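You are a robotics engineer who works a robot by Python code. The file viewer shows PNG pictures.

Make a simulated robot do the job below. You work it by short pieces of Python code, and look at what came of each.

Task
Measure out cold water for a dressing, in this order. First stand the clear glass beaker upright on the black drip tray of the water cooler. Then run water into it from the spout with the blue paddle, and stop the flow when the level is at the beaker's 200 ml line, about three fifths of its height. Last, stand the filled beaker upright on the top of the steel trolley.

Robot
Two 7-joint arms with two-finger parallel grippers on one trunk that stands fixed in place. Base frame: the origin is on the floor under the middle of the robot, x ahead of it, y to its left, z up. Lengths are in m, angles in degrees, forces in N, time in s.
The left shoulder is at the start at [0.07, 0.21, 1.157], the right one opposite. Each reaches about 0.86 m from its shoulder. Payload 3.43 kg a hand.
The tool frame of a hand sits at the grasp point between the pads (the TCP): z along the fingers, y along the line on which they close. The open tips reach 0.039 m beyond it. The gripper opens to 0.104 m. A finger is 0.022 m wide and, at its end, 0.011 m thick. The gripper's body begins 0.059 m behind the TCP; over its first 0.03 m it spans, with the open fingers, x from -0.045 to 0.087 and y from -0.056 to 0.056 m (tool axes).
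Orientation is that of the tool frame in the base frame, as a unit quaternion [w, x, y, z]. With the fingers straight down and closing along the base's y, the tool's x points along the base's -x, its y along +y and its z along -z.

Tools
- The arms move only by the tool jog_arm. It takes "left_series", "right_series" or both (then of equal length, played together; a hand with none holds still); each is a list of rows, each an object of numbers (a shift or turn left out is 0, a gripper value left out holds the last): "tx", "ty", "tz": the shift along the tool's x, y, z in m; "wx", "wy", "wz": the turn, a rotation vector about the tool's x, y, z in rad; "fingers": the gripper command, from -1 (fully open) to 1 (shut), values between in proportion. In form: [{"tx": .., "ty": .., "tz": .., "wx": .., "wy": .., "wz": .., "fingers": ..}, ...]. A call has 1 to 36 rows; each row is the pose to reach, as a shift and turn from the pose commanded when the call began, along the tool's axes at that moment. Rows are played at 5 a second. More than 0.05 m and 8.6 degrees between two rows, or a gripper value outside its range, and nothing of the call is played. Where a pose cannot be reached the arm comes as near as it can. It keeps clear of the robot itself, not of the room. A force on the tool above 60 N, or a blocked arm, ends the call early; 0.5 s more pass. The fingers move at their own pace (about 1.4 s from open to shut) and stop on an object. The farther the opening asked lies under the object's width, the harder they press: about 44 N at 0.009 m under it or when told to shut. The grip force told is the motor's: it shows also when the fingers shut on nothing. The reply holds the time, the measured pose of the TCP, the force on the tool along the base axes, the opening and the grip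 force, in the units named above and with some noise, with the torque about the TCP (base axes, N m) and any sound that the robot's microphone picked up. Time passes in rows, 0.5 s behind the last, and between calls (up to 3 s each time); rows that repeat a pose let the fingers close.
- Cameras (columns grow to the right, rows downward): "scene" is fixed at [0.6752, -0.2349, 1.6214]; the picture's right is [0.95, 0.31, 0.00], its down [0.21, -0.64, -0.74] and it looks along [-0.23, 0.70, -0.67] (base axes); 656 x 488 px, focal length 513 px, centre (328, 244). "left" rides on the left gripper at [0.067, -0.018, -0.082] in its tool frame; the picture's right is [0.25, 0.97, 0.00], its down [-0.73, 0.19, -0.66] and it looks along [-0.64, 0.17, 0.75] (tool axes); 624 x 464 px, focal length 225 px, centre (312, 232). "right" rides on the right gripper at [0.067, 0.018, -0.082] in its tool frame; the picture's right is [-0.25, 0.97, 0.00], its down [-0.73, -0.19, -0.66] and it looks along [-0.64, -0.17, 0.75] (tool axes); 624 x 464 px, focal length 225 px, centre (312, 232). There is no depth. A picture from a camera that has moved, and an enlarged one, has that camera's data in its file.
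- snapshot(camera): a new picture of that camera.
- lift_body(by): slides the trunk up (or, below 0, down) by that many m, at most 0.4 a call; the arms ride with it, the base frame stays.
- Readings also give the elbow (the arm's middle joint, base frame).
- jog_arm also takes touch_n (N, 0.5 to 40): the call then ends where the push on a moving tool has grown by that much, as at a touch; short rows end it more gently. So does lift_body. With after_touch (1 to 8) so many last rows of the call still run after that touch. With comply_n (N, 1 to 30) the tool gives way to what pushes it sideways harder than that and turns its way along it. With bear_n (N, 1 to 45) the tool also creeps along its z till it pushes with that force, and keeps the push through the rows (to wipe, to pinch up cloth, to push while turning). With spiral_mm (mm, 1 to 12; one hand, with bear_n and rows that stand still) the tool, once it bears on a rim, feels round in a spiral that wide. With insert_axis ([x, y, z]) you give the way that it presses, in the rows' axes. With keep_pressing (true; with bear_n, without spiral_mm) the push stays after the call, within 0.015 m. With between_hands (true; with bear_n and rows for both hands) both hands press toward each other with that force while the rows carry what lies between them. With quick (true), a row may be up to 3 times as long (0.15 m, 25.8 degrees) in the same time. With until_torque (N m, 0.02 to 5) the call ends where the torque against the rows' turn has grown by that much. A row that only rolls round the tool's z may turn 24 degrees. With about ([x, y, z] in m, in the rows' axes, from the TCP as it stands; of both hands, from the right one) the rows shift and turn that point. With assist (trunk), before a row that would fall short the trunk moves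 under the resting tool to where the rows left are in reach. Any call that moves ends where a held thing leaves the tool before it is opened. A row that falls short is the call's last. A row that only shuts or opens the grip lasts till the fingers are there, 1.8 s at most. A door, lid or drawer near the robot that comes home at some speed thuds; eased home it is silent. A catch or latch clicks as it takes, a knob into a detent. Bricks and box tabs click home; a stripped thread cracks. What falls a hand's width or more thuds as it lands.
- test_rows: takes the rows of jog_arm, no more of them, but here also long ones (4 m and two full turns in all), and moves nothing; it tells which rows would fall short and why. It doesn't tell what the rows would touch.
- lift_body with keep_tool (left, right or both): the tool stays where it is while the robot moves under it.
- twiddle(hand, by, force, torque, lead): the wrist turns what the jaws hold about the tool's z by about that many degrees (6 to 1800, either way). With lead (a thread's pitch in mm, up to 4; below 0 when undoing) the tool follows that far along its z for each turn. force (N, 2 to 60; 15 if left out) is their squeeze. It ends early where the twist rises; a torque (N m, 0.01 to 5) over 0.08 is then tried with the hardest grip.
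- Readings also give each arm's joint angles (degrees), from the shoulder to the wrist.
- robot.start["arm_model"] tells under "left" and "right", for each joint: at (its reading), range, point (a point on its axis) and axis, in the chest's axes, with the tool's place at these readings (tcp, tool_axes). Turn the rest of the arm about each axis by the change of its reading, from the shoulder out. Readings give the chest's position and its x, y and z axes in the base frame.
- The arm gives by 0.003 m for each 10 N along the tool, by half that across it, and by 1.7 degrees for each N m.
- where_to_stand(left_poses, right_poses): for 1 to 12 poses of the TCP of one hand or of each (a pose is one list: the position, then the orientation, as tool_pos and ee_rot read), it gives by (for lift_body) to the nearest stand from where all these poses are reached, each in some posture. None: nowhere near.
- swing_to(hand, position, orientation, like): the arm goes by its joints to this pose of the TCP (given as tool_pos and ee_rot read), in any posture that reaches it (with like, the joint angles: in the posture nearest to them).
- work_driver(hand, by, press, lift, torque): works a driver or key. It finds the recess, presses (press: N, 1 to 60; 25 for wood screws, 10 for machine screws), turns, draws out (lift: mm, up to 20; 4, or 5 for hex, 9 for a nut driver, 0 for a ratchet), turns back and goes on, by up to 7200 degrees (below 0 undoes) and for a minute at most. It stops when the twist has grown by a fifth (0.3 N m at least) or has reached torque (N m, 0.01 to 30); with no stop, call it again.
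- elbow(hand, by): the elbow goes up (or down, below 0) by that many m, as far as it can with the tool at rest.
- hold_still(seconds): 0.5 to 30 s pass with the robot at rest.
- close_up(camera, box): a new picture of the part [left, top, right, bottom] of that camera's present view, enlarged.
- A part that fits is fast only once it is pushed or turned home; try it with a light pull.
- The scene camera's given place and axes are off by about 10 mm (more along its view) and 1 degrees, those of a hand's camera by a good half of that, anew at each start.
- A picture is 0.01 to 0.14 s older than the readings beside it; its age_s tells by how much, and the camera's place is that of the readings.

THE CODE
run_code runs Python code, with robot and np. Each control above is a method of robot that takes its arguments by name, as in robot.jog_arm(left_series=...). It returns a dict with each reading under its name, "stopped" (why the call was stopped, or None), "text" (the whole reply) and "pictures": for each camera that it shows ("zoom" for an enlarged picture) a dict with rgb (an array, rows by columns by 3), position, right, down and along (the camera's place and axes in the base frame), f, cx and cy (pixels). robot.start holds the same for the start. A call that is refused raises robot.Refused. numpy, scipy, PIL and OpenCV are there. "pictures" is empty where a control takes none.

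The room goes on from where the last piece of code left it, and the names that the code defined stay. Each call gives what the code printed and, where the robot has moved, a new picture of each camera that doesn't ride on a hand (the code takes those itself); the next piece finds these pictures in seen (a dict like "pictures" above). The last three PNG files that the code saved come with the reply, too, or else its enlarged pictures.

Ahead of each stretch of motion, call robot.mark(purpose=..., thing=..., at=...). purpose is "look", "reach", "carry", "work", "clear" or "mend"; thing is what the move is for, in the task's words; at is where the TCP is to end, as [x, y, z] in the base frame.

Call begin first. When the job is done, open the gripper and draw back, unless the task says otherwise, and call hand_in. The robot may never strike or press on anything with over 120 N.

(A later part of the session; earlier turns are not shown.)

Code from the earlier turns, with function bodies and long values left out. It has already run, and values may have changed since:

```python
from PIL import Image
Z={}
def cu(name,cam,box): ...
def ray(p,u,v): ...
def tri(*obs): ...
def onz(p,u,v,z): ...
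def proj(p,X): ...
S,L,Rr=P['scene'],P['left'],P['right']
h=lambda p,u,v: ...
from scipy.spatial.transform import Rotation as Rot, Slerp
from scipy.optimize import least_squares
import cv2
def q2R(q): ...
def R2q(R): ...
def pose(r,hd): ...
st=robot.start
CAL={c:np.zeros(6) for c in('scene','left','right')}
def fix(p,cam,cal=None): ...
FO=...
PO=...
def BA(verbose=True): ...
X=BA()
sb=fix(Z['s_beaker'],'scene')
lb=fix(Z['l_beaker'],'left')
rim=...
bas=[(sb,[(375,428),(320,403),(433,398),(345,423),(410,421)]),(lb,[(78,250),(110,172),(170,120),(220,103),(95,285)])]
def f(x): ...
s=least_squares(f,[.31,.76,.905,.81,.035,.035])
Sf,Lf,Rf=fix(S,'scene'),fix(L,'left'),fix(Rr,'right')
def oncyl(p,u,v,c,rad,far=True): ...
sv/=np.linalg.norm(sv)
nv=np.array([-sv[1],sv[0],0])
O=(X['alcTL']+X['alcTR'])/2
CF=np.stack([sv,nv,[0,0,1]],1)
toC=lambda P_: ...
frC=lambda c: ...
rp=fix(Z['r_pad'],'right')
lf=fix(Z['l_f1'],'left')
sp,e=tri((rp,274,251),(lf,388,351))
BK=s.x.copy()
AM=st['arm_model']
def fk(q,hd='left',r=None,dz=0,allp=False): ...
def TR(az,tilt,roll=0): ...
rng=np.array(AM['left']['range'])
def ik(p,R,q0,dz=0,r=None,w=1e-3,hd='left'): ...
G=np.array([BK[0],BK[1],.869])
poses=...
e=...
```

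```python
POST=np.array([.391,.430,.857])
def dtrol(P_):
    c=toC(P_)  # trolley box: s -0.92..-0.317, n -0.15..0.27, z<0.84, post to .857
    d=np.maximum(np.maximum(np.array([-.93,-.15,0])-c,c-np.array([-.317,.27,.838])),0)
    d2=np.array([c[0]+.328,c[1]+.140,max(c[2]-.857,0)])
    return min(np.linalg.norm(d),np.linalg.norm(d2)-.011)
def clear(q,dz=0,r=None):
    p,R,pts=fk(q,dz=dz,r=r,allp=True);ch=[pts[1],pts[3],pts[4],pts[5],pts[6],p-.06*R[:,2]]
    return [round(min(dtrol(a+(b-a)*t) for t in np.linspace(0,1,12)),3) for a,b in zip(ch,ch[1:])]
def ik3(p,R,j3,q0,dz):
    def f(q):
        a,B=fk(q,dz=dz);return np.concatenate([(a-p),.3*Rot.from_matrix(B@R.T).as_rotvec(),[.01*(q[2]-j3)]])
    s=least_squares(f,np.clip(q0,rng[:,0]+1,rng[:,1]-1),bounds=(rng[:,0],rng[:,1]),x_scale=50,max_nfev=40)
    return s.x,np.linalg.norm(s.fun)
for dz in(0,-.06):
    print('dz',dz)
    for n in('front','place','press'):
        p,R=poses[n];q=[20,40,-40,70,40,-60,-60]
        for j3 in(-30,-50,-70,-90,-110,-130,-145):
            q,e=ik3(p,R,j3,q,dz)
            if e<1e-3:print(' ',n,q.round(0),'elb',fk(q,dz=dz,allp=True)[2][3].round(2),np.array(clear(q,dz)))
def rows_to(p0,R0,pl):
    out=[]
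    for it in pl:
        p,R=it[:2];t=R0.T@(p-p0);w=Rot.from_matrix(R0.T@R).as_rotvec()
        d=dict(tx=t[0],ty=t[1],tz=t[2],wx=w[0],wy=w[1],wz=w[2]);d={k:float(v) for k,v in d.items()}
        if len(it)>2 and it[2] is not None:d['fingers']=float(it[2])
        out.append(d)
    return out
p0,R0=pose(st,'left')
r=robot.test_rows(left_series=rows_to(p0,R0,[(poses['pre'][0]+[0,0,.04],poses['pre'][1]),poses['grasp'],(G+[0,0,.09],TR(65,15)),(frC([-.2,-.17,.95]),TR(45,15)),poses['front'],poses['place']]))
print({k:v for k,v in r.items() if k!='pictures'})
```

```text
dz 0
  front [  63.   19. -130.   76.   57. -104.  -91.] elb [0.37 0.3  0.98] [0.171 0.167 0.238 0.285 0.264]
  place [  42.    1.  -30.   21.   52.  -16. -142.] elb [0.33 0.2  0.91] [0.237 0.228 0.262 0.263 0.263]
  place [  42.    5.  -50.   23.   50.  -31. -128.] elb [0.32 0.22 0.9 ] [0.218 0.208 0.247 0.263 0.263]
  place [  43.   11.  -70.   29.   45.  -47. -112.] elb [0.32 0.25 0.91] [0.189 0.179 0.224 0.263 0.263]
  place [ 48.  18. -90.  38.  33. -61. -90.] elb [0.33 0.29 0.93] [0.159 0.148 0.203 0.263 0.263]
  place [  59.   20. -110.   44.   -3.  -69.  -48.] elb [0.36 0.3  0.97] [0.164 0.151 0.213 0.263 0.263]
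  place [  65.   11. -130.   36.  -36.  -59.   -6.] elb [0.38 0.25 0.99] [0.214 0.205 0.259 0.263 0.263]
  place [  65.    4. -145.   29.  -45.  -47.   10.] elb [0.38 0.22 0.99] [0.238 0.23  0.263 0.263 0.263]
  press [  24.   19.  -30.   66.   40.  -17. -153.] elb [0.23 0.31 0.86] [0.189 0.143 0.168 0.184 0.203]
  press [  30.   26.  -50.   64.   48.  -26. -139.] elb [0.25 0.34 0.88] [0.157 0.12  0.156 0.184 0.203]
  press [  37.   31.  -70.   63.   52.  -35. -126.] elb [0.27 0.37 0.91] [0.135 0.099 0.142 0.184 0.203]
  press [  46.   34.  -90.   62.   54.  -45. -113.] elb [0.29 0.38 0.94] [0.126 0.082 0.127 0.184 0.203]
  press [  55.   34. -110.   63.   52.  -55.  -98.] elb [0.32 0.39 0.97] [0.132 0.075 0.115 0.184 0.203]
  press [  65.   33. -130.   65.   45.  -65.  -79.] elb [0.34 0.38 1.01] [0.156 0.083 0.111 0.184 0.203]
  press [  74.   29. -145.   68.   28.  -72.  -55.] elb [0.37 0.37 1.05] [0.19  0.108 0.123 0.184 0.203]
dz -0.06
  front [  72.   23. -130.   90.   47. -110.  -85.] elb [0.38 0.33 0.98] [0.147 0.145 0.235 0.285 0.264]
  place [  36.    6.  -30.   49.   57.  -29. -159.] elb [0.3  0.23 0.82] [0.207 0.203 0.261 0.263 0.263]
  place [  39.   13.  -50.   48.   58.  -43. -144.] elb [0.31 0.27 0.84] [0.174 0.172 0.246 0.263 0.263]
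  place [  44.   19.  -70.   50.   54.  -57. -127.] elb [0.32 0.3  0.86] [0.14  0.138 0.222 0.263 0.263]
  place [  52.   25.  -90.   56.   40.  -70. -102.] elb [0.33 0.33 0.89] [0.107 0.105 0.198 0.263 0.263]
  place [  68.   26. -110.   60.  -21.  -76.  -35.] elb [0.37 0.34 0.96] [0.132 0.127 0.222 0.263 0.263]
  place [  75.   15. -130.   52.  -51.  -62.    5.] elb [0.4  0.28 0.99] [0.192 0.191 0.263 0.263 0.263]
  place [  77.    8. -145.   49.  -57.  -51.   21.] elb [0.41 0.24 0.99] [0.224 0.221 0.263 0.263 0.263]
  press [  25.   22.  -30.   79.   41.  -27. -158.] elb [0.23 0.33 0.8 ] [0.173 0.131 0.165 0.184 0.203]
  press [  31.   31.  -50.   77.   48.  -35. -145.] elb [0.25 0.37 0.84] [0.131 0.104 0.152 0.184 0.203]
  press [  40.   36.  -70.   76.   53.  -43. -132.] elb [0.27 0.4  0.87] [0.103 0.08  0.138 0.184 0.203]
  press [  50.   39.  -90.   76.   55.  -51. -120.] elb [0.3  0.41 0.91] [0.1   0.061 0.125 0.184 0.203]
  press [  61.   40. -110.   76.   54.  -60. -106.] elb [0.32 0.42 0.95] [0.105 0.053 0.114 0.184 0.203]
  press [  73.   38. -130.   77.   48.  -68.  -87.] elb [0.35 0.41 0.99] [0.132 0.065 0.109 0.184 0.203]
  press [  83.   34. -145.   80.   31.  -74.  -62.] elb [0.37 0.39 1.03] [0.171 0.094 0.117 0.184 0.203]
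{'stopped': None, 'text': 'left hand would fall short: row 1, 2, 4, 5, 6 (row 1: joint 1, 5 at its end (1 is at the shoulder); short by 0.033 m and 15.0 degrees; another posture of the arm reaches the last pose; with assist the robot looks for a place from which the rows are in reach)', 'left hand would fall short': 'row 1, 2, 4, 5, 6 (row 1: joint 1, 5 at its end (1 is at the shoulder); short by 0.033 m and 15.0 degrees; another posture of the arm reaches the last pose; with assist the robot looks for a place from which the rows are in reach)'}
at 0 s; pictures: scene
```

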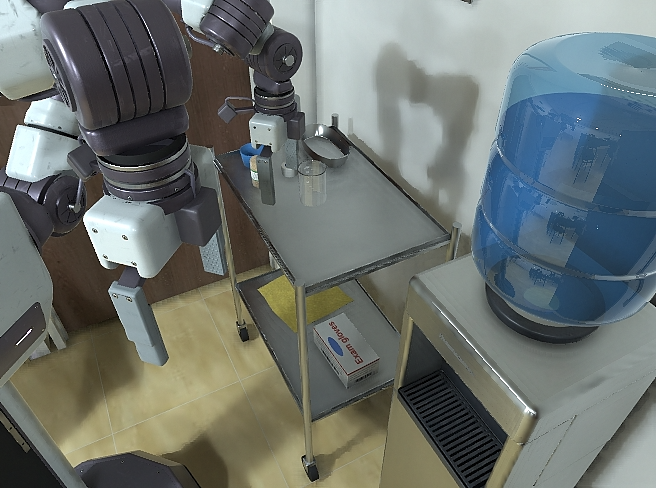

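```python
GA,GT=65,15
PRE=G-.11*TR(GA,GT)[:,2]+[0,0,.03]
for n,(p,R) in dict(pre=(PRE,TR(GA,GT)),grasp=(G,TR(GA,GT)),lift=(G+[0.02,-.03,.07],TR(GA-3,GT)),m1=(np.array([.45,.55,.95]),TR(45,GT)),m2=(frC([-.2,-.13,.93]),TR(30,GT)),m3=(frC([-.08,-.10,.76]),TR(35,GT)),pl=(frC([-.052,.022,.719]),TR(40,GT))).items():
    q=[0,70,-50,100,30,-70,-60];print(n,p)
    for j3 in(-20,-40,-60,-80,-100,-120):
        q1,e=ik3(p,R,j3,q,0)
        if e<1e-3:q=q1;print('   ',q.round(0),'elb',fk(q,allp=True)[2][3].round(2),np.array(clear(q)))
q1,e=ik3(PRE,TR(GA,GT),-55,[0,100,-50,120,10,-80,-40],0)
qs=np.array(st['left_joint angles'])
for t in np.linspace(0,1,9):
    p,R=fk(qs+(q1-qs)*t);print(round(t,2),p,R[:,2],R[:,0])
```

```text
pre [0.2609 0.661  0.9275]
grasp [0.3058 0.7573 0.869 ]
    [-39. 105. -40.  99.  28. -68. -39.] elb [0.13 0.56 1.2 ] [0.37  0.145 0.083 0.068 0.047]
    [-11.  98. -60.  99.  35. -65. -56.] elb [0.09 0.56 1.18] [0.356 0.134 0.083 0.068 0.047]
    [ 13.  96. -80.  99.  36. -64. -62.] elb [0.07 0.57 1.17] [0.35  0.129 0.083 0.068 0.047]
    [  35.   96. -100.   99.   37.  -63.  -66.] elb [0.06 0.57 1.16] [0.345 0.126 0.083 0.068 0.047]
    [  58.   96. -120.   99.   38.  -62.  -70.] elb [0.05 0.57 1.15] [0.34  0.124 0.083 0.068 0.047]
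lift [0.3258 0.7273 0.939 ]
    [ -8. 110. -60. 111.  28. -67. -51.] elb [0.1  0.55 1.25] [0.426 0.207 0.153 0.138 0.117]
    [ 22. 105. -80. 111.  31. -65. -66.] elb [0.05 0.56 1.22] [0.404 0.195 0.153 0.138 0.117]
    [  49.  104. -100.  111.   31.  -64.  -75.] elb [0.02 0.56 1.19] [0.387 0.187 0.153 0.138 0.117]
    [  76.  106. -120.  111.   30.  -62.  -84.] elb [-0.    0.56  1.16] [0.368 0.179 0.153 0.138 0.117]
m1 [0.45 0.55 0.95]
    [  -6.   61.  -20.  125.   75.  -66. -165.] elb [0.08 0.52 0.97] [0.202 0.146 0.144 0.127 0.119]
    [   4.   71.  -40.  124.   84.  -68. -159.] elb [0.1  0.54 1.02] [0.219 0.147 0.145 0.127 0.119]
m2 [0.4893 0.3475 0.93  ]
    [  20.   44.  -20.  135.  -80. -103.  -44.] elb [0.18 0.45 0.92] [0.148 0.148 0.209 0.179 0.14 ]
    [  29.   55.  -40.  135.  -63. -103.  -43.] elb [0.2  0.49 0.98] [0.162 0.162 0.209 0.179 0.14 ]
    [  42.   60.  -60.  135.  -50. -104.  -42.] elb [0.21 0.51 1.02] [0.192 0.192 0.21  0.179 0.14 ]
    [  56.   63.  -80.  135.  -41. -104.  -42.] elb [0.23 0.51 1.06] [0.223 0.202 0.21  0.179 0.14 ]
    [  71.   63. -100.  135.  -31. -104.  -42.] elb [0.25 0.51 1.09] [0.254 0.207 0.21  0.179 0.14 ]
    [  85.   60. -120.  135.  -21. -104.  -41.] elb [0.27 0.5  1.13] [0.288 0.21  0.21  0.179 0.14 ]
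m3 [0.5955 0.2841 0.76  ]
    [  16.   12.  -40.   82.   68.  -32. -171.] elb [0.19 0.26 0.83] [0.251 0.24  0.247 0.23  0.225]
    [  24.   19.  -60.   80.   79.  -44. -162.] elb [0.22 0.3  0.85] [0.2   0.199 0.247 0.23  0.225]
pl [0.7014 0.3507 0.719 ]
    [  35.    2.  -20.   37.   47.  -12. -155.] elb [0.29 0.21 0.88] [0.228 0.215 0.247 0.249 0.253]
    [  36.    7.  -40.   35.   50.  -25. -140.] elb [0.3  0.24 0.88] [0.207 0.196 0.239 0.249 0.253]
    [  39.   13.  -60.   36.   48.  -38. -124.] elb [0.3  0.26 0.89] [0.182 0.172 0.219 0.249 0.253]
    [  44.   18.  -80.   40.   42.  -52. -106.] elb [0.31 0.29 0.91] [0.157 0.146 0.197 0.249 0.253]
    [  52.   23. -100.   46.   26.  -63.  -80.] elb [0.33 0.32 0.94] [0.142 0.126 0.184 0.249 0.253]
    [  63.   21. -120.   49.  -10.  -67.  -35.] elb [0.37 0.31 0.99] [0.17  0.154 0.208 0.249 0.253]
0.0 [0.3551 0.4467 1.1234] [-0.0001  0.0013 -1.    ] [-1.     -0.0013  0.0001]
0.12 [0.3443 0.5158 1.0838] [ 0.0345  0.1866 -0.9819] [-0.993   0.1178 -0.0125]
0.25 [0.3252 0.576  1.0486] [ 0.0385  0.3681 -0.929 ] [-0.9655  0.2533  0.0603]
0.38 [0.3025 0.6247 1.0183] [ 0.0324  0.5336 -0.8451] [-0.9012  0.3813  0.2062]
0.5 [0.281  0.6604 0.993 ] [ 0.0376  0.6751 -0.7368] [-0.7823  0.4786  0.3986]
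0.62 [0.2645 0.6822 0.9722] [ 0.0717  0.7863 -0.6137] [-0.6017  0.5248  0.6021]
0.75 [0.2557 0.6898 0.9548] [ 0.1454  0.8613 -0.4869] [-0.3704  0.5037  0.7804]
0.88 [0.2549 0.6828 0.9401] [ 0.2603  0.8933 -0.3665] [-0.1188  0.4063  0.906 ]
1.0 [0.2609 0.661  0.9275] [ 0.4082  0.8754 -0.2588] [0.1094 0.2346 0.9659]
at 0 s; pictures: none, as the robot has not moved
```

```python
from scipy.interpolate import PchipInterpolator
def jac(q,dz=0,r=None):
    p,R=fk(q,dz=dz,r=r);J=np.zeros((6,7))
    for i in range(7):
        d=np.array(q,float);d[i]+=.01;a,B=fk(d,dz=dz,r=r)
        J[:,i]=np.concatenate([a-p,.3*Rot.from_matrix(B@R.T).as_rotvec()])/np.radians(.01)
    return p,R,J
def track(q,pl,dz=0,r=None):
    q=np.array(q,float);out=[]
    for it in pl:
        for k in range(6):
            p,R,J=jac(q,dz,r);e=np.concatenate([it[0]-p,.3*Rot.from_matrix(it[1]@R.T).as_rotvec()])
            if np.linalg.norm(e)<3e-4:break
            dq=J.T@np.linalg.solve(J@J.T+1e-4*np.eye(6),e);dq*=min(1,.12/abs(dq).max())
            q=np.clip(q+np.degrees(dq),rng[:,0],rng[:,1])
        out.append((q.copy(),np.linalg.norm(e)))
    return out
def spline(W,n,ease=True):
    W=np.array(W,float);d=np.sqrt((np.diff(W[:,:3],axis=0)**2).sum(1)+((np.diff(W[:,3:5],axis=0)*.004)**2).sum(1))+1e-6
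    u=np.r_[0,np.cumsum(d)];u/=u[-1];t=np.arange(1,n+1)/n
    if ease:t=.45*t+.55*(3*t*t-2*t**3)
    return PchipInterpolator(u,W)(t)
def path(W,n,ease=True): return [(w[:3],TR(w[3],w[4]),(w[5] if len(w)>5 else None)) for w in spline(W,n,ease)]
for GT in(15,25):
    PRE=G-.11*TR(GA,GT)[:,2]+[0,0,.03]
    q1,e=ik3(G,TR(GA,GT),-65,[0,100,-60,100,35,-65,-56],0)
    q1,e=track(q1,path([[*G,GA,GT],[*PRE,GA,GT]],4))[-1]
    print('GT',GT,'pre',q1.round(0),e)
    W=[[*G,GA,GT],[*(G+[.01,-.01,.05]),GA-2,GT],[.49,.57,.94,35,GT],[*frC([-.2,-.075,.92]),15,GT],[*frC([-.07,-.075,.76]),25,GT],[*frC([-.052,.022,.719]),32,GT]]
    pl=path([[*PRE,GA,GT],[*G,GA,GT]],3)+path(W,16)
    for it,(q,e) in zip(pl,track(q1,pl)):print('  ',toC(it[0]).round(2),q.round(0),round(e,3),np.array(clear(q)))
    sw=[fk(qs+(q1-qs)*t) for t in np.linspace(0,1,13)[1:]]
    print(robot.test_rows(left_series=rows_to(p0,R0,sw+pl))['text'])
```

```text
GT 15 pre [ -18.   93.  -65.  122.   84.  -69. -132.] 0.17749199155454926
   [-0.59 -0.04  0.91] [ -14.   97.  -67.  116.   84.  -71. -106.] 0.038 [0.348 0.165 0.137 0.103 0.075]
   [-0.61  0.    0.89] [ -7. 100. -68. 107.  49. -69. -68.] 0.008 [0.367 0.15  0.104 0.085 0.064]
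   [-0.62  0.03  0.87] [ -3.  97. -67.  99.  35. -65. -59.] 0.0 [0.353 0.132 0.083 0.068 0.047]
   [-0.61  0.03  0.9 ] [ -1. 103. -67. 104.  31. -65. -55.] 0.0 [0.388 0.168 0.117 0.103 0.081]
   [-0.6   0.03  0.92] [ -1. 105. -66. 107.  31. -64. -56.] 0.0 [0.404 0.185 0.135 0.121 0.099]
   [-0.57  0.03  0.93] [ -2. 105. -63. 109.  34. -64. -62.] 0.0 [0.401 0.185 0.142 0.128 0.106]
   [-0.52  0.04  0.93] [ -2. 103. -57. 111.  37. -63. -72.] 0.0 [0.387 0.181 0.148 0.133 0.111]
   [-0.45  0.04  0.94] [ -1.  97. -49. 113.  37. -61. -83.] 0.0 [0.358 0.172 0.151 0.137 0.115]
   [-0.39  0.04  0.94] [  1.  90. -43. 114.  35. -58. -95.] 0.0 [0.319 0.162 0.145 0.135 0.117]
   [-0.33  0.01  0.94] [   3.   85.  -41.  118.   37.  -56. -106.] 0.0 [0.287 0.156 0.136 0.116 0.114]
   [-0.28 -0.02  0.93] [   5.   78.  -41.  123.   40.  -54. -119.] 0.0 [0.253 0.153 0.134 0.105 0.097]
   [-0.22 -0.06  0.93] [   8.   69.  -42.  126.   42.  -53. -131.] 0.0 [0.212 0.148 0.139 0.11  0.1  ]
   [-0.18 -0.08  0.91] [  11.   57.  -43.  124.   48.  -55. -147.] 0.0 [0.172 0.144 0.141 0.123 0.117]
   [-0.14 -0.09  0.86] [  13.   42.  -46.  115.   56.  -50. -160.] 0.0 [0.165 0.157 0.156 0.141 0.14 ]
   [-0.1  -0.09  0.8 ] [  16.   31.  -49.  100.   59.  -43. -160.] 0.0 [0.182 0.174 0.183 0.175 0.175]
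   [-0.07 -0.08  0.76] [  19.   24.  -49.   85.   57.  -38. -155.] 0.0 [0.195 0.182 0.207 0.204 0.205]
   [-0.06 -0.05  0.74] [  23.   20.  -48.   72.   53.  -35. -149.] 0.0 [0.194 0.177 0.212 0.216 0.219]
   [-0.05 -0.01  0.73] [  28.   17.  -46.   59.   48.  -31. -143.] 0.0 [0.186 0.167 0.205 0.219 0.228]
   [-0.05  0.02  0.72] [  32.   15.  -44.   47.   44.  -26. -138.] 0.0 [0.181 0.162 0.2   0.222 0.233]
every row is in reach
GT 25 pre [  5. 119. -70. 129.  10. -69. -35.] 5.974212750091438e-05
   [-0.6  -0.04  0.92] [  4. 114. -69. 121.   8. -65. -35.] 0.0 [0.454 0.245 0.178 0.146 0.11 ]
   [-0.61  0.    0.89] [  3. 108. -66. 110.   7. -60. -36.] 0.0 [0.421 0.206 0.139 0.114 0.079]
   [-0.62  0.03  0.87] [  3. 103. -65. 101.   6. -56. -38.] 0.0 [0.392 0.179 0.115 0.092 0.056]
   [-0.61  0.03  0.9 ] [  5. 108. -64. 105.   2. -55. -35.] 0.0 [0.423 0.215 0.149 0.126 0.091]
   [-0.6   0.03  0.92] [  6. 110. -62. 108.   1. -54. -36.] 0.0 [0.436 0.233 0.168 0.145 0.109]
   [-0.57  0.03  0.93] [  6. 110. -59. 110.   0. -54. -39.] 0.0 [0.435 0.237 0.175 0.151 0.116]
   [-0.52  0.04  0.93] [  6. 108. -53. 112.  -1. -55. -45.] 0.0 [0.424 0.239 0.18  0.157 0.121]
   [-0.45  0.04  0.94] [  7. 103. -45. 114.  -4. -55. -53.] 0.0 [0.397 0.237 0.184 0.161 0.125]
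   [-0.39  0.04  0.94] [  8.  96. -37. 115.  -7. -56. -62.] 0.0 [0.358 0.231 0.173 0.156 0.127]
   [-0.33  0.01  0.94] [  9.  91. -34. 119.  -7. -57. -71.] 0.0 [0.327 0.223 0.163 0.139 0.127]
   [-0.28 -0.02  0.93] [ 10.  85. -33. 124.  -4. -58. -82.] 0.0 [0.293 0.204 0.16  0.128 0.113]
   [-0.22 -0.06  0.93] [ 12.  76. -33. 127.  -3. -60. -93.] 0.0 [0.245 0.182 0.163 0.13  0.113]
   [-0.18 -0.08  0.91] [  15.   64.  -35.  126.    7.  -66. -110.] 0.0 [0.191 0.152 0.152 0.139 0.129]
   [-0.14 -0.09  0.86] [  19.   48.  -49.  118.   44.  -65. -146.] 0.009 [0.152 0.139 0.146 0.148 0.146]
   [-0.1  -0.09  0.8 ] [  22.   37.  -54.  104.   53.  -59. -152.] 0.0 [0.154 0.146 0.175 0.177 0.177]
   [-0.07 -0.08  0.76] [  24.   30.  -55.   90.   51.  -54. -148.] 0.0 [0.163 0.153 0.193 0.204 0.206]
   [-0.06 -0.05  0.74] [  27.   26.  -52.   78.   45.  -51. -142.] 0.0 [0.166 0.148 0.193 0.216 0.221]
   [-0.05 -0.01  0.73] [  30.   23.  -49.   67.   39.  -46. -137.] 0.0 [0.162 0.139 0.186 0.22  0.23 ]
   [-0.05  0.02  0.72] [  34.   21.  -47.   56.   34.  -41. -133.] 0.0 [0.156 0.134 0.183 0.224 0.235]
every row is in reach
at 0 s; pictures: scene
```

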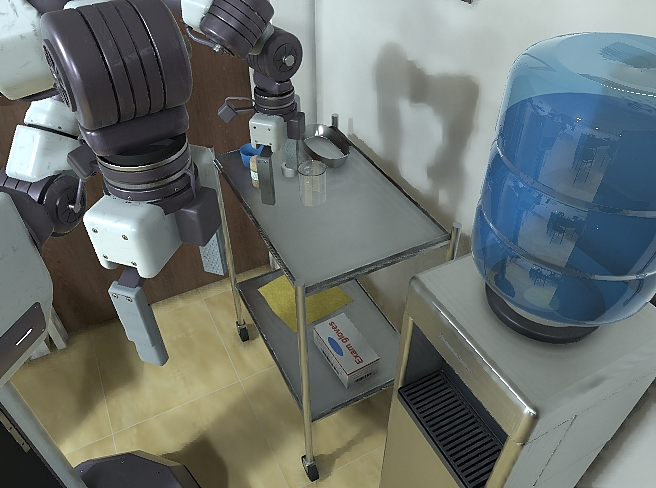

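```python
GA,GT=62,20
G=np.array([BK[0],BK[1],.871])
PRE=G-.10*TR(GA,GT)[:,2]+[0,0,.015]
q1,e=ik3(PRE,TR(GA,GT),-65,[0,110,-65,120,25,-70,-50],0);print(q1,e)
n=27;t=np.arange(1,n+1)/n;t=.45*t+.55*(3*t*t-2*t**3)
sw=[]
for ti in t:
    p,R=fk(qs+(q1-qs)*ti);sw.append((.4*p+.6*(p0+(PRE-p0)*ti),R))
sw[-1]=(PRE,TR(GA,GT))
def dbeak(X,c=BK,rad=.036,top=.914): return np.hypot(max(np.linalg.norm(X[:2]-c[:2])-rad,0),max(X[2]-top,0))
for (p,R),(q,e) in zip(sw,track(qs,sw)):
    F=[p+R@[x,y,z] for x in(-.011,.011) for y in(-.065,-.052,.052,.065) for z in(.039,0,-.04)]
    print(p.round(3),q.round(0),round(min(map(dbeak,F)),3),round(min(dbeak(f_,np.array([.1455,.772]),.03,.91) for f_ in F),3))
print(max(np.degrees(Rot.from_matrix(a[1].T@b[1]).magnitude()) for a,b in zip(sw,sw[1:])))
print(robot.test_rows(left_series=rows_to(p0,R0,sw+[(G,TR(GA,GT))]))['text'])
```

```text
[-27.8356 107.9029 -65.     122.9812  82.7075 -69.2252 -85.6414] 3.724658995756023e-10
[0.359 0.452 1.116] [ -2. 135.   4. 112. -69.  40. 118.] 0.264 0.342
[0.361 0.457 1.108] [ -1. 133.   3. 113. -68.  38. 112.] 0.258 0.341
[0.364 0.463 1.1  ] [  0. 132.   1. 114. -67.  35. 106.] 0.252 0.342
[0.367 0.468 1.09 ] [  2. 129.  -1. 115. -65.  32.  98.] 0.248 0.344
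[0.37  0.474 1.08 ] [  5. 127.  -3. 116. -63.  28.  90.] 0.246 0.348
[0.373 0.48  1.069] [  8. 124.  -6. 117. -62.  25.  81.] 0.246 0.354
[0.375 0.487 1.058] [ 13. 121. -11. 118. -60.  21.  72.] 0.248 0.352
[0.378 0.493 1.047] [ 19. 118. -17. 119. -58.  17.  62.] 0.25 0.339
[0.38  0.5   1.036] [ 27. 116. -25. 120. -54.  13.  51.] 0.247 0.324
[0.381 0.507 1.026] [ 34. 116. -35. 121. -49.   9.  41.] 0.231 0.307
[0.382 0.514 1.016] [ 40. 117. -45. 122. -41.   6.  31.] 0.215 0.289
[0.381 0.522 1.007] [ 44. 118. -55. 123. -33.   3.  20.] 0.198 0.272
[0.38  0.531 0.999] [ 48. 119. -64. 124. -25.  -1.  10.] 0.18 0.256
[0.377 0.541 0.991] [ 50. 119. -72. 124. -17.  -5.  -1.] 0.162 0.241
[0.373 0.552 0.983] [ 53. 120. -80. 125.  -9.  -9. -11.] 0.144 0.226
[0.368 0.564 0.976] [ 55. 120. -87. 125.  -1. -13. -21.] 0.126 0.211
[0.361 0.576 0.969] [ 57. 119. -93. 125.   6. -18. -30.] 0.108 0.195
[0.353 0.589 0.963] [ 59. 119. -99. 125.  13. -23. -39.] 0.087 0.179
[0.344 0.602 0.957] [  60.  118. -105.  126.   20.  -28.  -48.] 0.066 0.163
[0.334 0.614 0.951] [  62.  117. -110.  126.   26.  -33.  -57.] 0.045 0.148
[0.323 0.626 0.945] [  63.  116. -114.  126.   32.  -38.  -65.] 0.028 0.133
[0.311 0.637 0.94 ] [  65.  115. -118.  126.   37.  -43.  -72.] 0.016 0.12
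[0.3   0.647 0.935] [  66.  114. -121.  126.   42.  -48.  -79.] 0.014 0.105
[0.289 0.656 0.93 ] [  67.  112. -124.  125.   47.  -53.  -86.] 0.016 0.09
[0.279 0.663 0.926] [  67.  111. -126.  125.   51.  -57.  -91.] 0.022 0.078
[0.269 0.67  0.923] [  68.  110. -128.  124.   55.  -61.  -96.] 0.031 0.065
[0.262 0.674 0.92 ] [  68.  109. -129.  124.   58.  -64. -100.] 0.039 0.053
9.352940246079578
every row is in reach
at 0 s; pictures: scene
```

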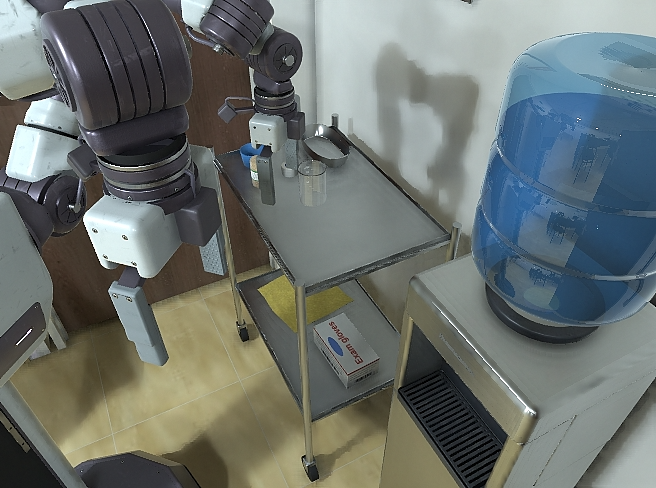

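```python
q1,e=track([5,119,-70,125,10,-69,-35],[(PRE,TR(GA,GT))]*3)[-1];print(q1,e)
n=28;t=np.arange(1,n+1)/n;t=.45*t+.55*(3*t*t-2*t**3)
ctrl=PRE-.09*TR(GA,GT)[:,2]+[.01,0,.04]
sw=[((1-ti)**2*p0+2*ti*(1-ti)*ctrl+ti*ti*PRE,fk(qs+(q1-qs)*ti)[1]) for ti in t]
sw[-1]=(PRE,TR(GA,GT))
for (p,R),(q,e) in list(zip(sw,track(qs,sw)))[1::2]:
    F=[p+R@[x,y,z] for x in(-.011,.011) for y in(-.065,-.052,.052,.065) for z in(.039,0,-.04)]
    print(p.round(3),q.round(0),round(min(map(dbeak,F)),3),round(min(dbeak(f_,np.array([.1455,.772]),.03,.91) for f_ in F),3))
print(max(np.degrees(Rot.from_matrix(a[1].T@b[1]).magnitude()) for a,b in zip(sw,sw[1:])))
W=[[*G,GA,GT],[*(G+[.01,-.01,.05]),GA-2,GT],[.49,.57,.94,35,GT],[*frC([-.2,-.075,.92]),15,GT],[*frC([-.07,-.075,.76]),25,GT],[*frC([-.052,.022,.719]),32,GT]]
print(robot.test_rows(left_series=rows_to(p0,R0,sw[1::2]+[(G,TR(GA,GT))]+path(W,16)))['text'])
```

```text
[-11.8988 105.6837 -74.7833 123.2278  77.7142 -68.115  -88.1856] 6.992826469058359e-05
[0.348 0.461 1.11 ] [  2. 133.   1. 114. -69.  38. 112.] 0.253 0.332
[0.336 0.477 1.097] [ 11. 128.  -5. 118. -69.  32.  98.] 0.237 0.32
[0.321 0.496 1.08 ] [ 24. 124. -16. 121. -68.  26.  79.] 0.222 0.311
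[0.307 0.516 1.062] [ 41. 123. -33. 123. -63.  21.  58.] 0.212 0.294
[0.293 0.538 1.043] [ 55. 126. -52. 124. -53.  17.  35.] 0.2 0.25
[0.281 0.56  1.024] [ 66. 130. -69. 124. -42.  13.  13.] 0.167 0.207
[0.271 0.581 1.006] [ 75. 134. -83. 123. -32.   9.  -9.] 0.128 0.168
[0.263 0.601 0.988] [ 83. 137. -95. 123. -22.   3. -28.] 0.093 0.135
[0.259 0.619 0.972] [  90.  139. -105.  123.  -14.   -5.  -45.] 0.064 0.109
[0.256 0.635 0.957] [  97.  140. -113.  124.   -7.  -16.  -62.] 0.046 0.089
[0.256 0.648 0.945] [ 103.  140. -120.  125.   -0.  -28.  -77.] 0.038 0.074
[0.257 0.66  0.934] [ 110.  139. -127.  126.    6.  -41.  -92.] 0.037 0.066
[0.26  0.668 0.926] [ 117.  137. -133.  126.   14.  -52. -107.] 0.038 0.059
[0.262 0.674 0.92 ] [ 124.  136. -139.  125.   23.  -60. -122.] 0.039 0.053
8.968328498328981
every row is in reach
at 0 s; pictures: scene
```

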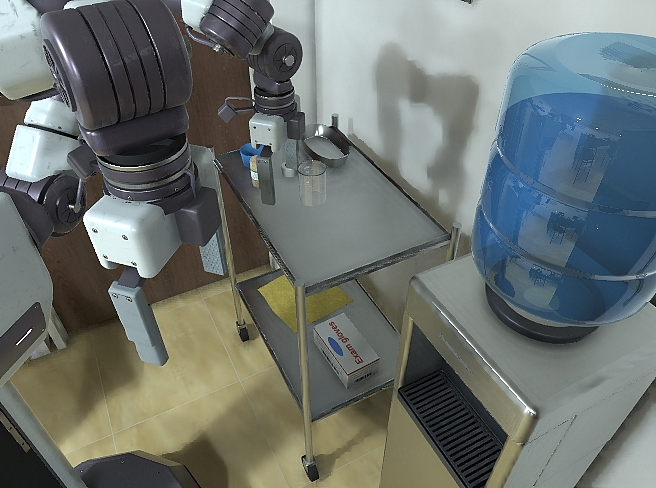

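```python
def chk(sw):
    o=[]
    for p,R in sw:
        F=[p+R@[x,y,z] for x in(-.011,.011) for y in(-.065,-.052,.052,.065) for z in(.039,0,-.04)]
        o.append((min(map(dbeak,F)),min(dbeak(f_,np.array([.1455,.772]),.03,.91) for f_ in F)))
    return np.min(o,0)
for GA,GT in((66,22),(70,22),(66,25),(72,20)):
    PRE=G-.11*TR(GA,GT)[:,2]+[0,0,.02]
    q1,e=track([0,119,-65,125,10,-69,-35],[(PRE,TR(GA,GT))]*3)[-1]
    n=30;t=np.arange(1,n+1)/n;t=.45*t+.55*(3*t*t-2*t**3)
    sw=[]
    for ti in t:
        p,R=fk(qs+(q1-qs)*ti);sw.append((.7*p+.3*(p0+(PRE-p0)*ti),R))
    sw[-1]=(PRE,TR(GA,GT))
    print(GA,GT,q1.round(0),round(e,4),track(qs,sw)[-1][0].round(0),chk(sw),max(np.degrees(Rot.from_matrix(a[1].T@b[1]).magnitude()) for a,b in zip(sw,sw[1:])),sw[14][0])
```

```text
66 22 [-23. 117. -64. 128.  49. -75. -54.] 0.0003 [ 27. 108. -95. 128.  52. -73. -82.] [0.0233 0.0593] 7.159017087515154 [0.4026 0.5406 0.9762]
70 22 [  76.  110. -105.  128.  -36.  -79.  -30.] 0.0004 [ 42.  99. -72. 126. -84. -78.  27.] [0.0436 0.0651] 5.660845876875675 [0.3015 0.6297 1.0241]
66 25 [  2. 118. -66. 128.   3. -70. -29.] 0.0002 [ 25. 114. -78. 128.  -2. -70. -37.] [0.0281 0.0591] 6.1182405931254005 [0.3639 0.578  0.9985]
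72 20 [ 54. 107. -99. 128.   0. -84. -49.] 0.0002 [  61.  107. -102.  128.   -6.  -84.  -47.] [0.0245 0.0678] 6.336063440465804 [0.3505 0.61   1.0184]
at 0 s; pictures: none, as the robot has not moved
```

```python
GA,GT=66,25
G=np.array([BK[0],BK[1],.872])
PRE=G-.11*TR(GA,GT)[:,2]+[0,0,.01]
q1,e=track([0,119,-65,125,10,-69,-35],[(PRE,TR(GA,GT))]*3)[-1]
n=24;t=np.arange(1,n+1)/n;t=.45*t+.55*(3*t*t-2*t**3)
sw=[]
for ti in t:
    p,R=fk(qs+(q1-qs)*ti);sw.append((.6*p+.4*(p0+(PRE-p0)*ti),R))
sw[-1]=(PRE,TR(GA,GT));print(chk(sw))
CUR=[p0,R0];LAST=st
def show(r):
    print('t',r['t'],'stopped',r['stopped'],'pos',r['left_tool_pos'],'C',toC(r['left_tool_pos']),'F',r['left_force'],'T',r['left_wrist_torque'],'w',r['left_grip_width'],r['left_grasp_force'])
    print('q',r['left_joint angles'],'elb',r['left_elbow'],'chest',r['chest position'],'clear',np.array(clear(r['left_joint angles'],r=r)),{k:v for k,v in r.items() if k not in st})
def go(pl,test=True,**kw):
    global CUR,LAST
    rows=rows_to(CUR[0],CUR[1],pl)
    if test:
        tx=robot.test_rows(left_series=rows)['text'];assert 'every row' in tx,tx
    r=robot.jog_arm(left_series=rows,**kw);LAST=r
    p,R=pose(r,'left')
    print('err',p-pl[-1][0],np.degrees(Rot.from_matrix(R@pl[-1][1].T).as_rotvec()).round(2))
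    CUR=[p,R] if r['stopped'] else [pl[-1][0],pl[-1][1]]
    show(r);return r
def snap(name,cam='left',k=2):
    p=robot.snapshot(camera=cam)['pictures'][cam];Z[name]=p
    Image.fromarray(p['rgb']).resize((p['rgb'].shape[1]*k,p['rgb'].shape[0]*k),Image.LANCZOS).save(name+'.png');return p
assert chk(sw)[0]>.02
robot.mark(purpose='reach',thing='clear glass beaker',at=G.tolist())
r=go(sw)
_=snap('l_pre')
```

```text
[0.0285 0.059 ]
err [-0.0001 -0.0013  0.0019] [-0.27  0.06 -0.01]
t 6.2 stopped None pos [0.2651, 0.665, 0.9304] C [-0.5829 -0.0633  0.9304] F [-0.1, -0.2, 0.7] T [-0.02, -0.01, -0.01] w 0.1039 0.1
q [29.2, 113.4, -84.0, 128.6, 5.3, -71.3, -44.7] elb [0.0166, 0.5464, 1.2601] chest [0.0021, 0.003, 1.1561] clear [0.451 0.257 0.198 0.16  0.119] {"left joints allow a turn about the tool's z of": [200.0, -290.0]}
at 6 s; pictures: scene, l_pre.png
```

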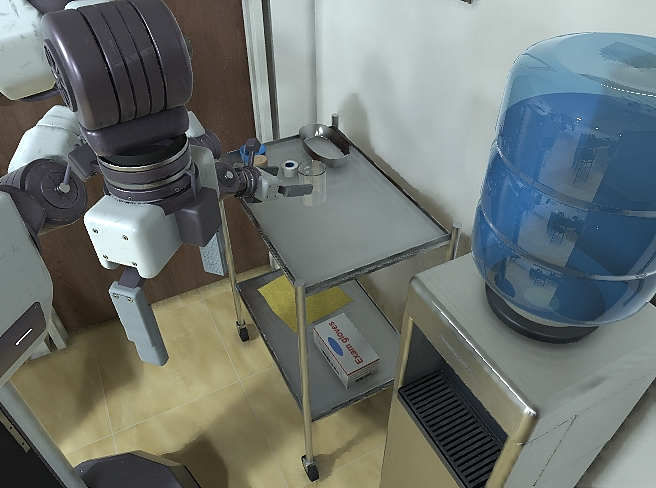

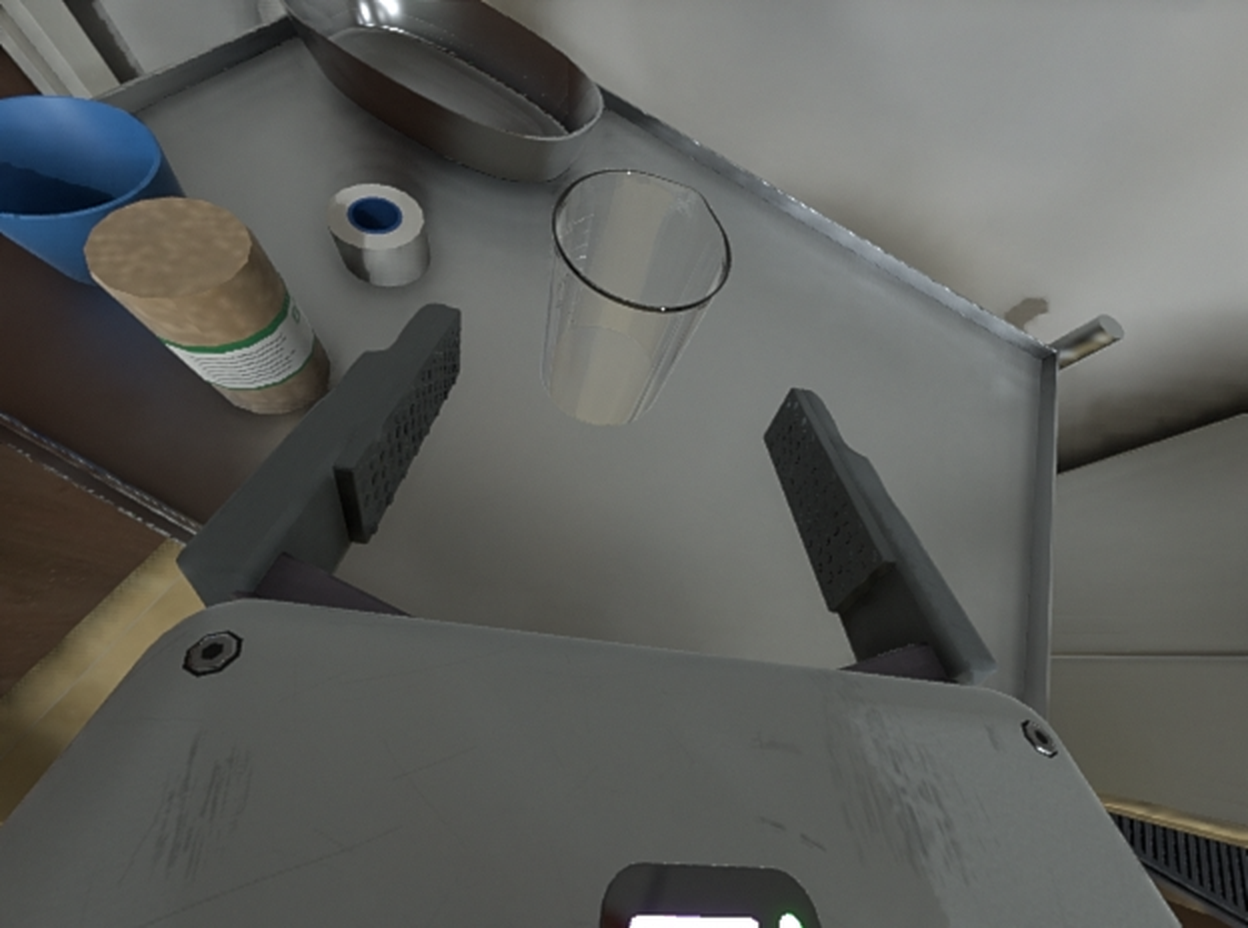

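```python
def circ(c,z,rad,n=48):
    a=np.linspace(0,2*np.pi,n,endpoint=False);return np.stack([c[0]+rad*np.cos(a),c[1]+rad*np.sin(a),np.full(n,z)],1)
def overlay(name,cam,sets,out=None,k=2):
    p=fix(Z[name],cam);im=cv2.resize(np.ascontiguousarray(p['rgb']),None,fx=k,fy=k,interpolation=cv2.INTER_CUBIC)
    for i,Xs in enumerate(sets):
        for u,v in proj(p,Xs):cv2.circle(im,(int(u*k),int(v*k)),1,[(255,0,0),(0,255,0),(255,255,0),(0,255,255)][i%4],-1)
    Image.fromarray(im).save((out or name)+'.png')
cu('l_pre_z','left',[230,75,400,220]);cu('s_pre_z','scene',[220,120,350,220]);cu('l_pre_p','left',[480,130,600,220])
cs=[circ(BK,BK[2],BK[4]),circ(BK,BK[3],BK[5])]
overlay('l_pre_z','left',cs);overlay('s_pre_z','scene',cs)
```

```text
l_pre_z (464, 624, 3) {'f': 718.7, 'cx': 302.4, 'cy': 502.4}
s_pre_z (488, 656, 3) {'f': 2502.3, 'cx': 537.8, 'cy': 605.1}
l_pre_p (464, 624, 3) {'f': 1157.9, 'cx': -863.5, 'cy': 525.9}
at 6 s; pictures: l_pre_p.png, l_pre_z.png, s_pre_z.png
```

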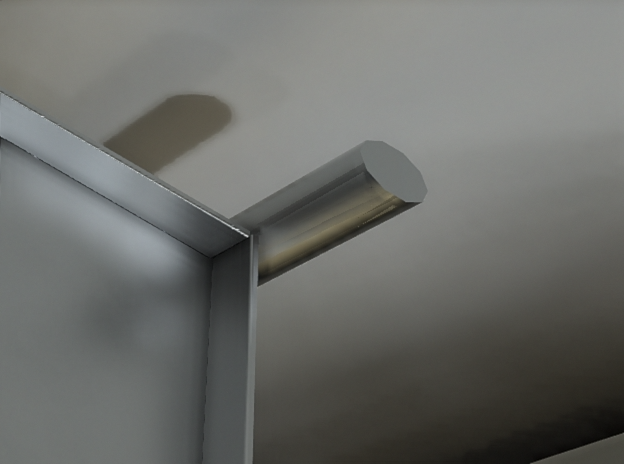

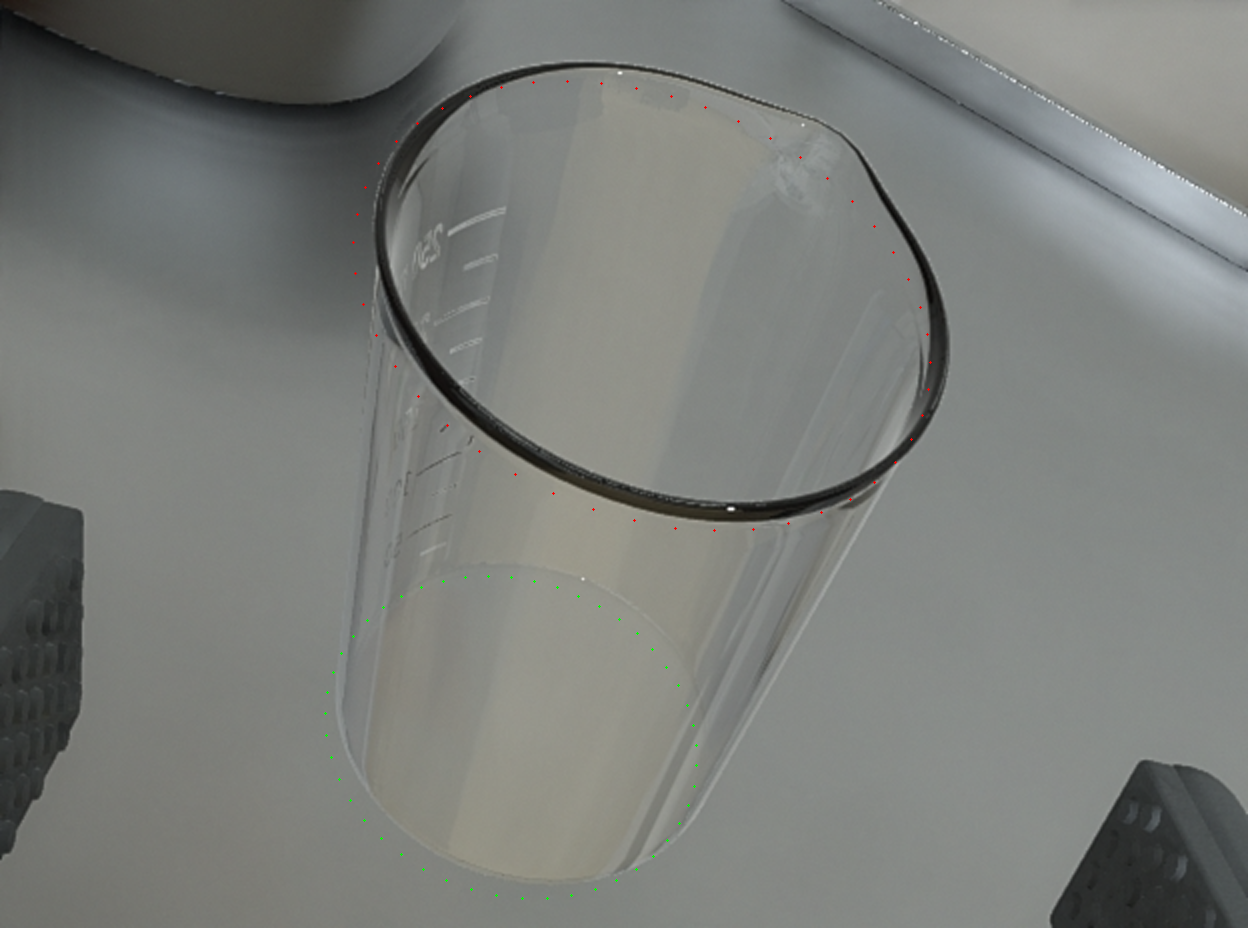

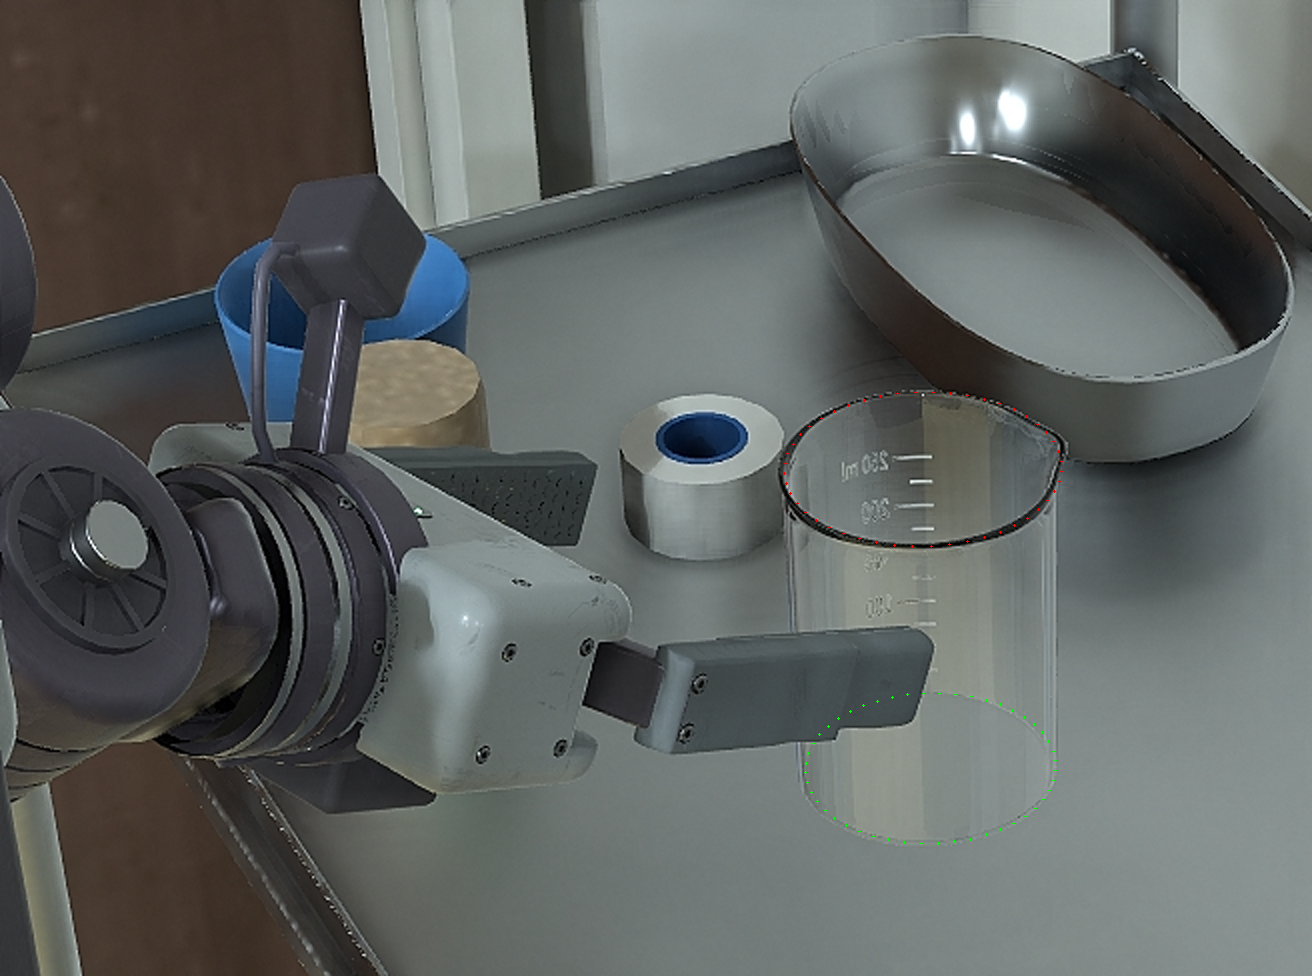

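```python
lp=fix(Z['l_pre_z'],'left')
hh=lambda L_:[(u/2,v/2) for u,v in L_]
rim=[(lp,hh([(380,230),(410,335),(500,432),(620,492),(740,513),(860,482),(938,370),(430,125),(580,65)]))]+rim
bas=[(lp,hh([(337,700),(370,793),(450,860),(550,884),(640,866),(690,822),(500,564),(620,597)]))]+bas
def f2(x):
    r=[]
    for obs,z,rad in((rim,x[2],x[4]),(bas,x[3],x[5])):
        for i,(p,pts) in enumerate(obs):
            for u,v in pts:r.append((np.linalg.norm(onz(p,u,v,z)[:2]-x[:2])-rad)*(1 if i==0 else .25))
    return np.array(r)
s=least_squares(f2,BK);print(s.x,s.fun.round(4));BK=s.x
print('corner floor',tri((fix(Z['l_pre_p'],'left'),212,258),(fix(Z['l_f2'],'left'),183,255)),'post',tri((fix(Z['l_pre_p'],'left'),394,171),(fix(Z['l_f2'],'left'),191,311),(Sf,457,225.5)))
fw=lambda w:1-2*w/.104
HG=.051;AH=.012
G=np.array([BK[0],BK[1],BK[3]+HG])-AH*TR(GA,GT)[:,2];print(G)
assert np.linalg.norm(BK[:2]-[.3058,.7573])<.006
robot.mark(purpose='reach',thing='clear glass beaker',at=G.tolist())
pl=path([[*PRE,GA,GT],[*G,GA,GT]],7)+[(G,TR(GA,GT),fw(.063))]
r=go(pl)
_=snap('l_g');_=cu('s_g','scene',[240,120,370,220])
```

```text
[0.3083 0.7584 0.9138 0.8207 0.0346 0.0334] [-0.0003 -0.0001  0.     -0.0001  0.0001 -0.0004 -0.0007 -0.0006  0.001
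  0.0008  0.0006 -0.0004  0.0011  0.0001  0.0003  0.0001 -0.0003  0.0006
  0.0006  0.0005  0.0002 -0.      0.0001 -0.0005 -0.0006 -0.0006  0.0003
  0.0004 -0.0002  0.0002  0.0007  0.0011 -0.0007  0.001   0.0001 -0.0001
  0.0004  0.0008  0.0007 -0.0005]
corner floor (array([0.6571, 0.7104, 0.8201]), [0.0042, 0.0042]) post (array([0.6737, 0.7122, 0.859 ]), [0.002, 0.0015, 0.0007])
[0.3038 0.7485 0.8767]
err [-0.0001 -0.0006  0.001 ] [-0.13 -0.27  0.02]
t 9.3 stopped None pos [0.3037, 0.7479, 0.8777] C [-0.6141  0.0227  0.8777] F [-0.3, -0.5, 0.9] T [-0.03, 0.03, -0.01] w 0.0705 25.7
q [28.5, 103.4, -82.5, 105.7, 3.4, -58.3, -43.7] elb [0.0483, 0.5602, 1.2075] chest [0.0023, 0.0035, 1.1561] clear [0.392 0.188 0.126 0.103 0.067] {"left joints allow a turn about the tool's z of": [200.0, -310.0]}
s_g (488, 656, 3) {'f': 2502.3, 'cx': 440.2, 'cy': 605.1}
at 9 s; pictures: scene, l_g.png, s_g.png
```

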